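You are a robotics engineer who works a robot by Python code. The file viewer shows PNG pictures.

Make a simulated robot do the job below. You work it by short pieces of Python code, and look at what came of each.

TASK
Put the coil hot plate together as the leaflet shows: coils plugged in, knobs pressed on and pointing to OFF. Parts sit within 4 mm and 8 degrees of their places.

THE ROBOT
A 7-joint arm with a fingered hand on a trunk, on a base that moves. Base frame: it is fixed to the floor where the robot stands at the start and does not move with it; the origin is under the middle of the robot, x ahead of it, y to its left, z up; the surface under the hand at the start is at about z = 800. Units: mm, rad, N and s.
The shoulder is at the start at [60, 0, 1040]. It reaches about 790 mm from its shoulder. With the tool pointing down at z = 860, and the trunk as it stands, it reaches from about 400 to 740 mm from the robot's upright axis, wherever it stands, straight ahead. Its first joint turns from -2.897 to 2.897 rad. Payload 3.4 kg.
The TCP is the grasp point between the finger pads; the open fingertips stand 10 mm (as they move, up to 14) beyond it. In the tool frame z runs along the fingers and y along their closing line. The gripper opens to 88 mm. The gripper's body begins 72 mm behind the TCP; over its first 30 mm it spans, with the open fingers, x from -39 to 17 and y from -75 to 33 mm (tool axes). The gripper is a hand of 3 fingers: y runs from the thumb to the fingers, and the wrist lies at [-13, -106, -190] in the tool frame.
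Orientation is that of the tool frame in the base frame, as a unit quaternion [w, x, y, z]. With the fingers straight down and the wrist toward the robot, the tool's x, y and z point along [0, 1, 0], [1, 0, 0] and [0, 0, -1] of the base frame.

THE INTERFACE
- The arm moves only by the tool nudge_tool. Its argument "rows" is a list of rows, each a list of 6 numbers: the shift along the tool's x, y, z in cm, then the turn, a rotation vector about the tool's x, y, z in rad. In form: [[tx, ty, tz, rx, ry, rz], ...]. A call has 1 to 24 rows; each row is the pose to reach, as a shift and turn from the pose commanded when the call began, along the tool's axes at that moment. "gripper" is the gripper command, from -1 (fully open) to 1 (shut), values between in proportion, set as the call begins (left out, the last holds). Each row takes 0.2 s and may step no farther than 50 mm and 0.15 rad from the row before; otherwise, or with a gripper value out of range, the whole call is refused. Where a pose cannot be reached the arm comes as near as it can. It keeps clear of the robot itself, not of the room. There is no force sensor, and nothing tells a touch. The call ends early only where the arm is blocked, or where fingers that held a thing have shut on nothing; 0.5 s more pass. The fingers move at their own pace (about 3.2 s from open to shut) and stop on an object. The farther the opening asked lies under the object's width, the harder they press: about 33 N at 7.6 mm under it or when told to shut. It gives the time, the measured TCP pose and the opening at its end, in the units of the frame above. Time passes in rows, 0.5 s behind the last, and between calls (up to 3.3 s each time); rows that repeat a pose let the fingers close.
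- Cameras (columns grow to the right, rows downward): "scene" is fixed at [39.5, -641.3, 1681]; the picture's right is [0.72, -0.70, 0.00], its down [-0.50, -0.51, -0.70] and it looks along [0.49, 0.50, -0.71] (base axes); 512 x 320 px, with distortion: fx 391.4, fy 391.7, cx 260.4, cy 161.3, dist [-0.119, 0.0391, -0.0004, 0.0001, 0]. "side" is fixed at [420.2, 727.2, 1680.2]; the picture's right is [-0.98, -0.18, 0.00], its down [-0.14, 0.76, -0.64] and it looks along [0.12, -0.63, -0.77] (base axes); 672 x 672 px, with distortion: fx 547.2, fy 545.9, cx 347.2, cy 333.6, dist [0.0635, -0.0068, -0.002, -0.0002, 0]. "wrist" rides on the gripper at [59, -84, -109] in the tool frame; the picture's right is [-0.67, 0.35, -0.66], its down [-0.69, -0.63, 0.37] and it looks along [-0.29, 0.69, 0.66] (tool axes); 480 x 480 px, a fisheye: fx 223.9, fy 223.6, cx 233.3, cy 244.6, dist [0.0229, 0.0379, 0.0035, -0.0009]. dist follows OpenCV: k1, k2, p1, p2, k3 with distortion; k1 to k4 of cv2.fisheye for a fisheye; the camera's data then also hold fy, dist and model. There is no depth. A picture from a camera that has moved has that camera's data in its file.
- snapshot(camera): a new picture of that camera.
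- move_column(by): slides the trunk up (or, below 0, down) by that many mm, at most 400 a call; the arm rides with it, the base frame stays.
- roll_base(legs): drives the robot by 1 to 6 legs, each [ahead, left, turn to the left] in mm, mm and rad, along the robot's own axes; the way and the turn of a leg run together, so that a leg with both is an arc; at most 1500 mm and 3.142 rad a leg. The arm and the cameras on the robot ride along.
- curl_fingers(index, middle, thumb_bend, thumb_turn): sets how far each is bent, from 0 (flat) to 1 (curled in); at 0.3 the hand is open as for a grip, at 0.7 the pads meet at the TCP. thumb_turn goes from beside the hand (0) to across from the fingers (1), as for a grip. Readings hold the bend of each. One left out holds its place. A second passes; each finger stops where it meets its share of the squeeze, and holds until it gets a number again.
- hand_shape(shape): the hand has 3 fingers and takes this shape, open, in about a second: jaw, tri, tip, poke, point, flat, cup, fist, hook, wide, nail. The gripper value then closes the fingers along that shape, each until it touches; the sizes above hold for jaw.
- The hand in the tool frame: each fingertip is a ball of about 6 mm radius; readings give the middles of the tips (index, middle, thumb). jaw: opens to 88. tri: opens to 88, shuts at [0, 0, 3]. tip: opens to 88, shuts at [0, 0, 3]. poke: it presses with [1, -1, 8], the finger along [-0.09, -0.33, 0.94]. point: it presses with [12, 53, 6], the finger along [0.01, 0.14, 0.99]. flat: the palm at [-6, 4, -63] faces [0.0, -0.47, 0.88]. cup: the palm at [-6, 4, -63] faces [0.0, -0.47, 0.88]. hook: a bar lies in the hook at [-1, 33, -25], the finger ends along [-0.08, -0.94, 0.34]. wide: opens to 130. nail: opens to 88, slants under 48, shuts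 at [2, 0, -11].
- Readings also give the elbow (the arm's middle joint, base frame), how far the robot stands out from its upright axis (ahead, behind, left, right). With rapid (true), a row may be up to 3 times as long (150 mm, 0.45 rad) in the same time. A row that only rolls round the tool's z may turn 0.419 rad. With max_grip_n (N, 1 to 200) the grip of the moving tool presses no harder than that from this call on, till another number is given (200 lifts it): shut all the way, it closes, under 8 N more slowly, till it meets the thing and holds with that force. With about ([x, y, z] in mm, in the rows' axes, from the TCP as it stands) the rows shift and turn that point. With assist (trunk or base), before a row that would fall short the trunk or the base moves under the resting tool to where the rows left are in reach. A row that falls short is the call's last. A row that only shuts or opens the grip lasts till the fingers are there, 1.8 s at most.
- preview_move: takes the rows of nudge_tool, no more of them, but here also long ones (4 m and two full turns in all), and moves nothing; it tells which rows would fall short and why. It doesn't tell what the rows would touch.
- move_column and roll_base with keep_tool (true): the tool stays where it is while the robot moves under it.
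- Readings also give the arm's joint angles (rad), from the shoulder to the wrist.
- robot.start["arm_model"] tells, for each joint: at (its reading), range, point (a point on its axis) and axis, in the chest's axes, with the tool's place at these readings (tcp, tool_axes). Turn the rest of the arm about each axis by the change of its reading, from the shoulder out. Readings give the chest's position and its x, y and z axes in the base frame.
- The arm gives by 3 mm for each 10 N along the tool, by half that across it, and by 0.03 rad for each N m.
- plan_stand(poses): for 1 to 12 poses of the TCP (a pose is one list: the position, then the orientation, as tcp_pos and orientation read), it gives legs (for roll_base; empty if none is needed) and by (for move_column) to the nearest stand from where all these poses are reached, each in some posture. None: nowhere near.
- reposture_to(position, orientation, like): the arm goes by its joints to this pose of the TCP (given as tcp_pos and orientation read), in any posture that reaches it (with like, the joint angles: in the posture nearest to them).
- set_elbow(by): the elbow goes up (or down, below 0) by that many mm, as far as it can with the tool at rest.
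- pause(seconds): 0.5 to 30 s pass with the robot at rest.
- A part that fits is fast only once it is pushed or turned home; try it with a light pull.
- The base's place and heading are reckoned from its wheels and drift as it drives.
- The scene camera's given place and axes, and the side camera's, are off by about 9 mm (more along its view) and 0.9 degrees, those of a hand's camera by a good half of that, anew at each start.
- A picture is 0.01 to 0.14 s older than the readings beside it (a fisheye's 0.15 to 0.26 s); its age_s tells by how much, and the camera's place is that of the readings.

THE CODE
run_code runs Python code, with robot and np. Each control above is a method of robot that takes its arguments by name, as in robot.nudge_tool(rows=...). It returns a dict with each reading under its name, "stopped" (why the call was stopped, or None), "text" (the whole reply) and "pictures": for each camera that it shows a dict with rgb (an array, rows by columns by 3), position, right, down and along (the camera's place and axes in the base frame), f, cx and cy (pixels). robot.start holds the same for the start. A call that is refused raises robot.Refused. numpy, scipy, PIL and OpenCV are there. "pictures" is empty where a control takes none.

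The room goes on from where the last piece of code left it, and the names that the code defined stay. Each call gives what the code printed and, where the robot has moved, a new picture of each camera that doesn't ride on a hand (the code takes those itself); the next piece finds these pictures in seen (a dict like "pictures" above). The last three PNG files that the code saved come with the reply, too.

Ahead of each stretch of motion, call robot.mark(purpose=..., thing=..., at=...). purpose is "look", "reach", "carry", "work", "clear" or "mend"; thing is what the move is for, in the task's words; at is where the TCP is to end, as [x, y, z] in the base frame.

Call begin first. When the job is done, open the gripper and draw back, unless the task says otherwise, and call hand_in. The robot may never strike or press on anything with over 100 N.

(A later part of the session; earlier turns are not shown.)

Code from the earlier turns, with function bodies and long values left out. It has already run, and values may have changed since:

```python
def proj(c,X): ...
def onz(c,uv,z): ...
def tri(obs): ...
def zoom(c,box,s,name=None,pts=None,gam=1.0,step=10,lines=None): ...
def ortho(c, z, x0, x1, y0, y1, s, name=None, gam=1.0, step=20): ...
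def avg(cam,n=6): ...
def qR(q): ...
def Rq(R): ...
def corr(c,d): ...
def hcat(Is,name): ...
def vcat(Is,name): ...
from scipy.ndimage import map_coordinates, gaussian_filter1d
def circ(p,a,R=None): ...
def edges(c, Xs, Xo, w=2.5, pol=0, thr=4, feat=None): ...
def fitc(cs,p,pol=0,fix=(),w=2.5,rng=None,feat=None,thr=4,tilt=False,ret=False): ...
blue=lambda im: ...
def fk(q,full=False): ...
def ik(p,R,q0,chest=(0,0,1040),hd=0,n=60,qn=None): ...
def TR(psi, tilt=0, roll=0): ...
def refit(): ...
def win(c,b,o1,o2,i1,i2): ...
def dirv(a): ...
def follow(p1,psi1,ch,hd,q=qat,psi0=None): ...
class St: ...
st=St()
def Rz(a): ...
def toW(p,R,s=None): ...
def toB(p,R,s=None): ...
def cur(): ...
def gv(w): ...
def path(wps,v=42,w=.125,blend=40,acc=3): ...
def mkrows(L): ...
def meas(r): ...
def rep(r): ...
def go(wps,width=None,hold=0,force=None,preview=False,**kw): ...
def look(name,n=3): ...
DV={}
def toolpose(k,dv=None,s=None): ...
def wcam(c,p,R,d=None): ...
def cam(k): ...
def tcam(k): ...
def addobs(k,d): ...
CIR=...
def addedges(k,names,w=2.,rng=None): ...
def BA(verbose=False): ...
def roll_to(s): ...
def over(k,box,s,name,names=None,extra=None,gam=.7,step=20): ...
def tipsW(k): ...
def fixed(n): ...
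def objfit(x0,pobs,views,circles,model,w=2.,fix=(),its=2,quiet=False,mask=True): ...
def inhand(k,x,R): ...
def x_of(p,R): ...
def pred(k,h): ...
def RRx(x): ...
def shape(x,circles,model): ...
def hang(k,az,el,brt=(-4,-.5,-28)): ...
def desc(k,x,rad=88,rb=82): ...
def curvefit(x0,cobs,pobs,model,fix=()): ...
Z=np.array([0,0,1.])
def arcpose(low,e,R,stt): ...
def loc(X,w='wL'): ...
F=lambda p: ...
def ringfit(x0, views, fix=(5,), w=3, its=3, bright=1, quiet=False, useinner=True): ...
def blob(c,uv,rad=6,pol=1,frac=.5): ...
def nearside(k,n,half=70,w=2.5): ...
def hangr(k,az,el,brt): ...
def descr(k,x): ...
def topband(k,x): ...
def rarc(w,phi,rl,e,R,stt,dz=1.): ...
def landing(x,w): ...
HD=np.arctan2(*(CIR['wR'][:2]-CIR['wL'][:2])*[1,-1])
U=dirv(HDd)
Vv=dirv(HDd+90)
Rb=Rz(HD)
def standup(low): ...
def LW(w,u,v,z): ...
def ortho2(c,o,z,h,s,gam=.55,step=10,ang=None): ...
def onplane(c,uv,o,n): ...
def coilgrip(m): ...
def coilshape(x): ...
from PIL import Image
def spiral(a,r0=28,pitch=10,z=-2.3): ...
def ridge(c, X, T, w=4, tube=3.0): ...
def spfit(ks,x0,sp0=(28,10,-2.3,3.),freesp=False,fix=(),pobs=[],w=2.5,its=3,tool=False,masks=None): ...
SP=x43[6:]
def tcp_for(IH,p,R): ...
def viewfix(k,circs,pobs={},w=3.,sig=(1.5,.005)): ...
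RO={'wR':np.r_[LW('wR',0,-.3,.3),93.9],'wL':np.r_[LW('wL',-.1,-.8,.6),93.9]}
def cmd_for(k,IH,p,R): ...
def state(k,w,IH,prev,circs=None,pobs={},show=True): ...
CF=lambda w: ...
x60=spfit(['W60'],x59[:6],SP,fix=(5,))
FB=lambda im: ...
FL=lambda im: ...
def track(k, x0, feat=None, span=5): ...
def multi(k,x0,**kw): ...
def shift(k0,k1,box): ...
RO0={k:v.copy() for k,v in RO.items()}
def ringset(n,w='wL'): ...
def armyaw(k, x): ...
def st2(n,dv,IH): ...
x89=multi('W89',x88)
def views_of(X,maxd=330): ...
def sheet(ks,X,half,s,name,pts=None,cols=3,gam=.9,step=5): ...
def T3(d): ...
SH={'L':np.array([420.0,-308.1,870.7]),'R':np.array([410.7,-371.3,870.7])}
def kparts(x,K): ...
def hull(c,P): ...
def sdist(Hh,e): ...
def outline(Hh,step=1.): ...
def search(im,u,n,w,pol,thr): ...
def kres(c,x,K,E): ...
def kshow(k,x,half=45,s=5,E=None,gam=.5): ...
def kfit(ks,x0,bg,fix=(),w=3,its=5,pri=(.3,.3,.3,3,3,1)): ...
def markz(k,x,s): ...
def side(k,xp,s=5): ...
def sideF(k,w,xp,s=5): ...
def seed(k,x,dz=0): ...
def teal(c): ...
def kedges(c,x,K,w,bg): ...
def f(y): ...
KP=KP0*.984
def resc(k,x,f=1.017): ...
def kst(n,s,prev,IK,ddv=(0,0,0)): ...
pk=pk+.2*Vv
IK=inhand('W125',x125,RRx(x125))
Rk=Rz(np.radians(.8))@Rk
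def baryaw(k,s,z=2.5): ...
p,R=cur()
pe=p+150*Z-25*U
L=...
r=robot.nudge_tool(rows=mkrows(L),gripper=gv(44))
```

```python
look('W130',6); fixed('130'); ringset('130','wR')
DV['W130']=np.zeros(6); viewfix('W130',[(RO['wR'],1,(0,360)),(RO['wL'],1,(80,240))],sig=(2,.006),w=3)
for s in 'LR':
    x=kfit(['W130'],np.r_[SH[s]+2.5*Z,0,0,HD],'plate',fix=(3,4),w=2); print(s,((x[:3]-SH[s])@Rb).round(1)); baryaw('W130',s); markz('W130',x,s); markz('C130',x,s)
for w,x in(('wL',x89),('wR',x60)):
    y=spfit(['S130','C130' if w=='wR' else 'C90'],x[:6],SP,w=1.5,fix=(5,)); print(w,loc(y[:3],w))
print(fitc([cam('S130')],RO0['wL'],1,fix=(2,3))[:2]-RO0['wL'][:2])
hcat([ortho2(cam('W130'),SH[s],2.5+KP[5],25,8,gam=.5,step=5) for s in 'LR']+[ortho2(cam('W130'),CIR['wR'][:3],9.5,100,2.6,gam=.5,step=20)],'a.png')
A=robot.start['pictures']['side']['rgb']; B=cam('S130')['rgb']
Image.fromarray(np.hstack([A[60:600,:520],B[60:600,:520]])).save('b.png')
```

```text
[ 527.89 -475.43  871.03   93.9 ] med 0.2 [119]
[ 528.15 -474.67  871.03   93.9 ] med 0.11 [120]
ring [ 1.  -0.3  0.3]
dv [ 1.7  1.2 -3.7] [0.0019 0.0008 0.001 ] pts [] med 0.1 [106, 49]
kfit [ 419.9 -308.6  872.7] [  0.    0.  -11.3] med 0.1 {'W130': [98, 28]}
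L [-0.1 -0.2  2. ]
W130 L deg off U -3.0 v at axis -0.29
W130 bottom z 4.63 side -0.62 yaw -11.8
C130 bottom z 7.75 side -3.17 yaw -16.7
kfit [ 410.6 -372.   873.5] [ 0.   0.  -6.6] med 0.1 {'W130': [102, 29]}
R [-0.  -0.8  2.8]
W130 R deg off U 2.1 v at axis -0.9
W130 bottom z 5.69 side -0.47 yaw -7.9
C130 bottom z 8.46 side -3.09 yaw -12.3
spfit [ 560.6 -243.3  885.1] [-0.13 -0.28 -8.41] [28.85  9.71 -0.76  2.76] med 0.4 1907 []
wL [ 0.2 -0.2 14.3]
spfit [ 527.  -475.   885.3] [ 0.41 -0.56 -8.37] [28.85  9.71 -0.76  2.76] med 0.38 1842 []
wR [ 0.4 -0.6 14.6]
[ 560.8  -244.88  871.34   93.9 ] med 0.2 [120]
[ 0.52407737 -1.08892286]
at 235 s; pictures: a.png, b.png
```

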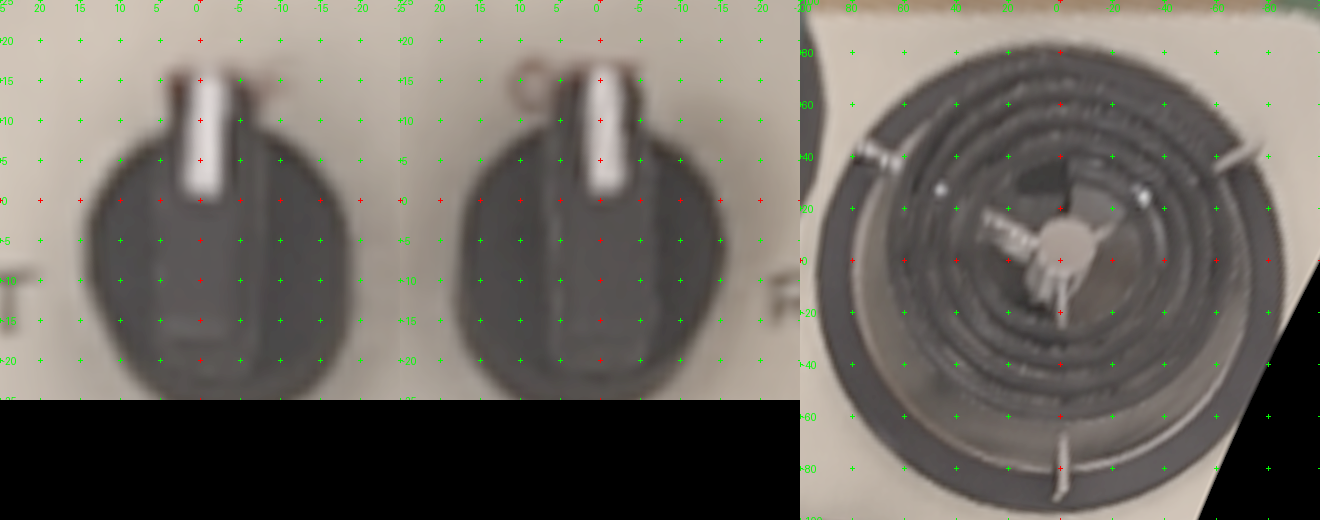

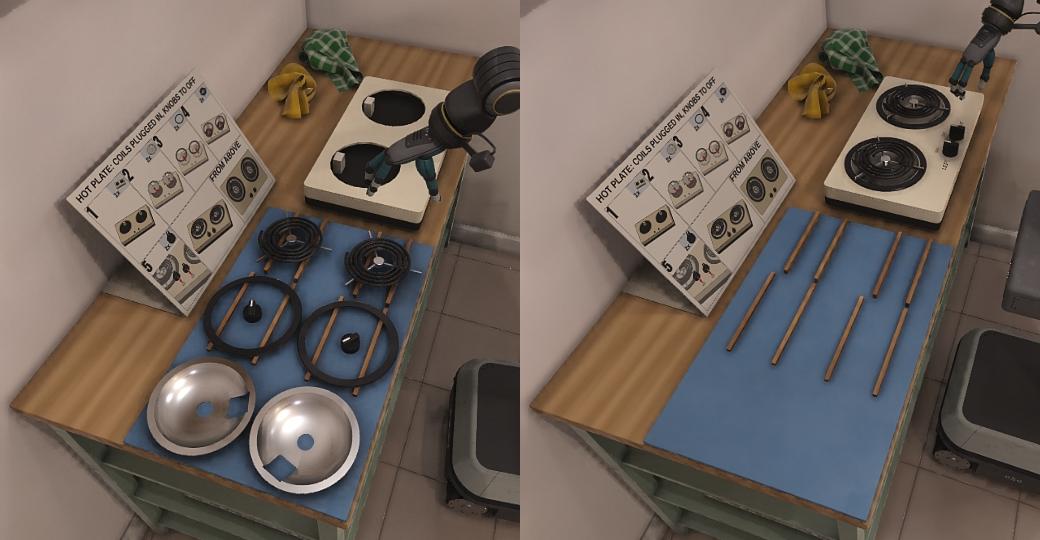

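```python
robot.mark(purpose='clear',thing='knob',at=F(cur()[0]))
go([],width=88,hold=1)
```

```text
t 236.0 stop None cmdW [ 396.9 -304.4 1040.7] meas-cmd [ 0.2  2.3 -1.2] [-0.001 -0.008 -0.001] w 86.4 tips [[4.6, 47.4, 2.8], [-8.5, 49.1, 3.2], [-0.3, -50.0, 0.8]] q [1.918, 1.337, 1.99, 1.836, -0.675, 1.482, -0.876] chest [82.2, -89.4, 1041.5]
at 236 s; pictures: scene, side
```

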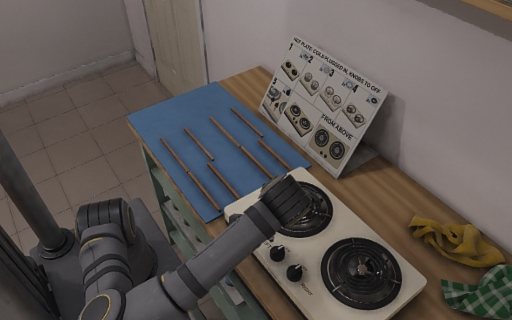

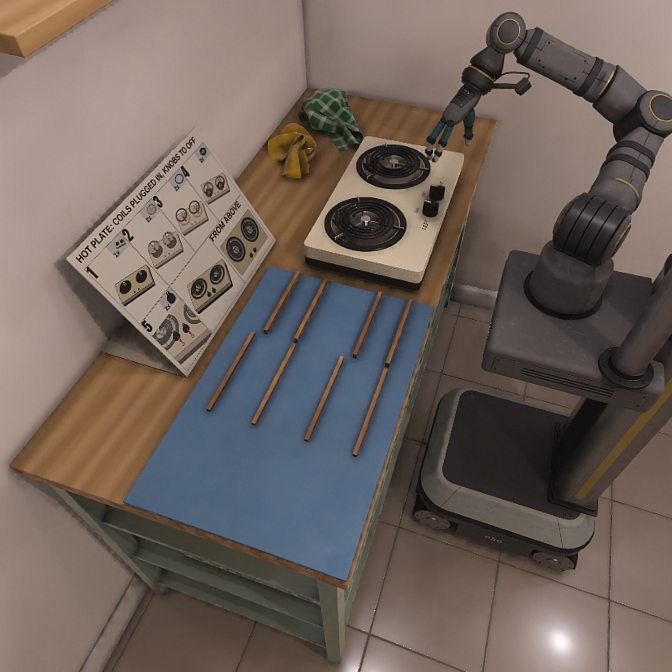

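Request:
hand_in()

```text
Handed in.
```

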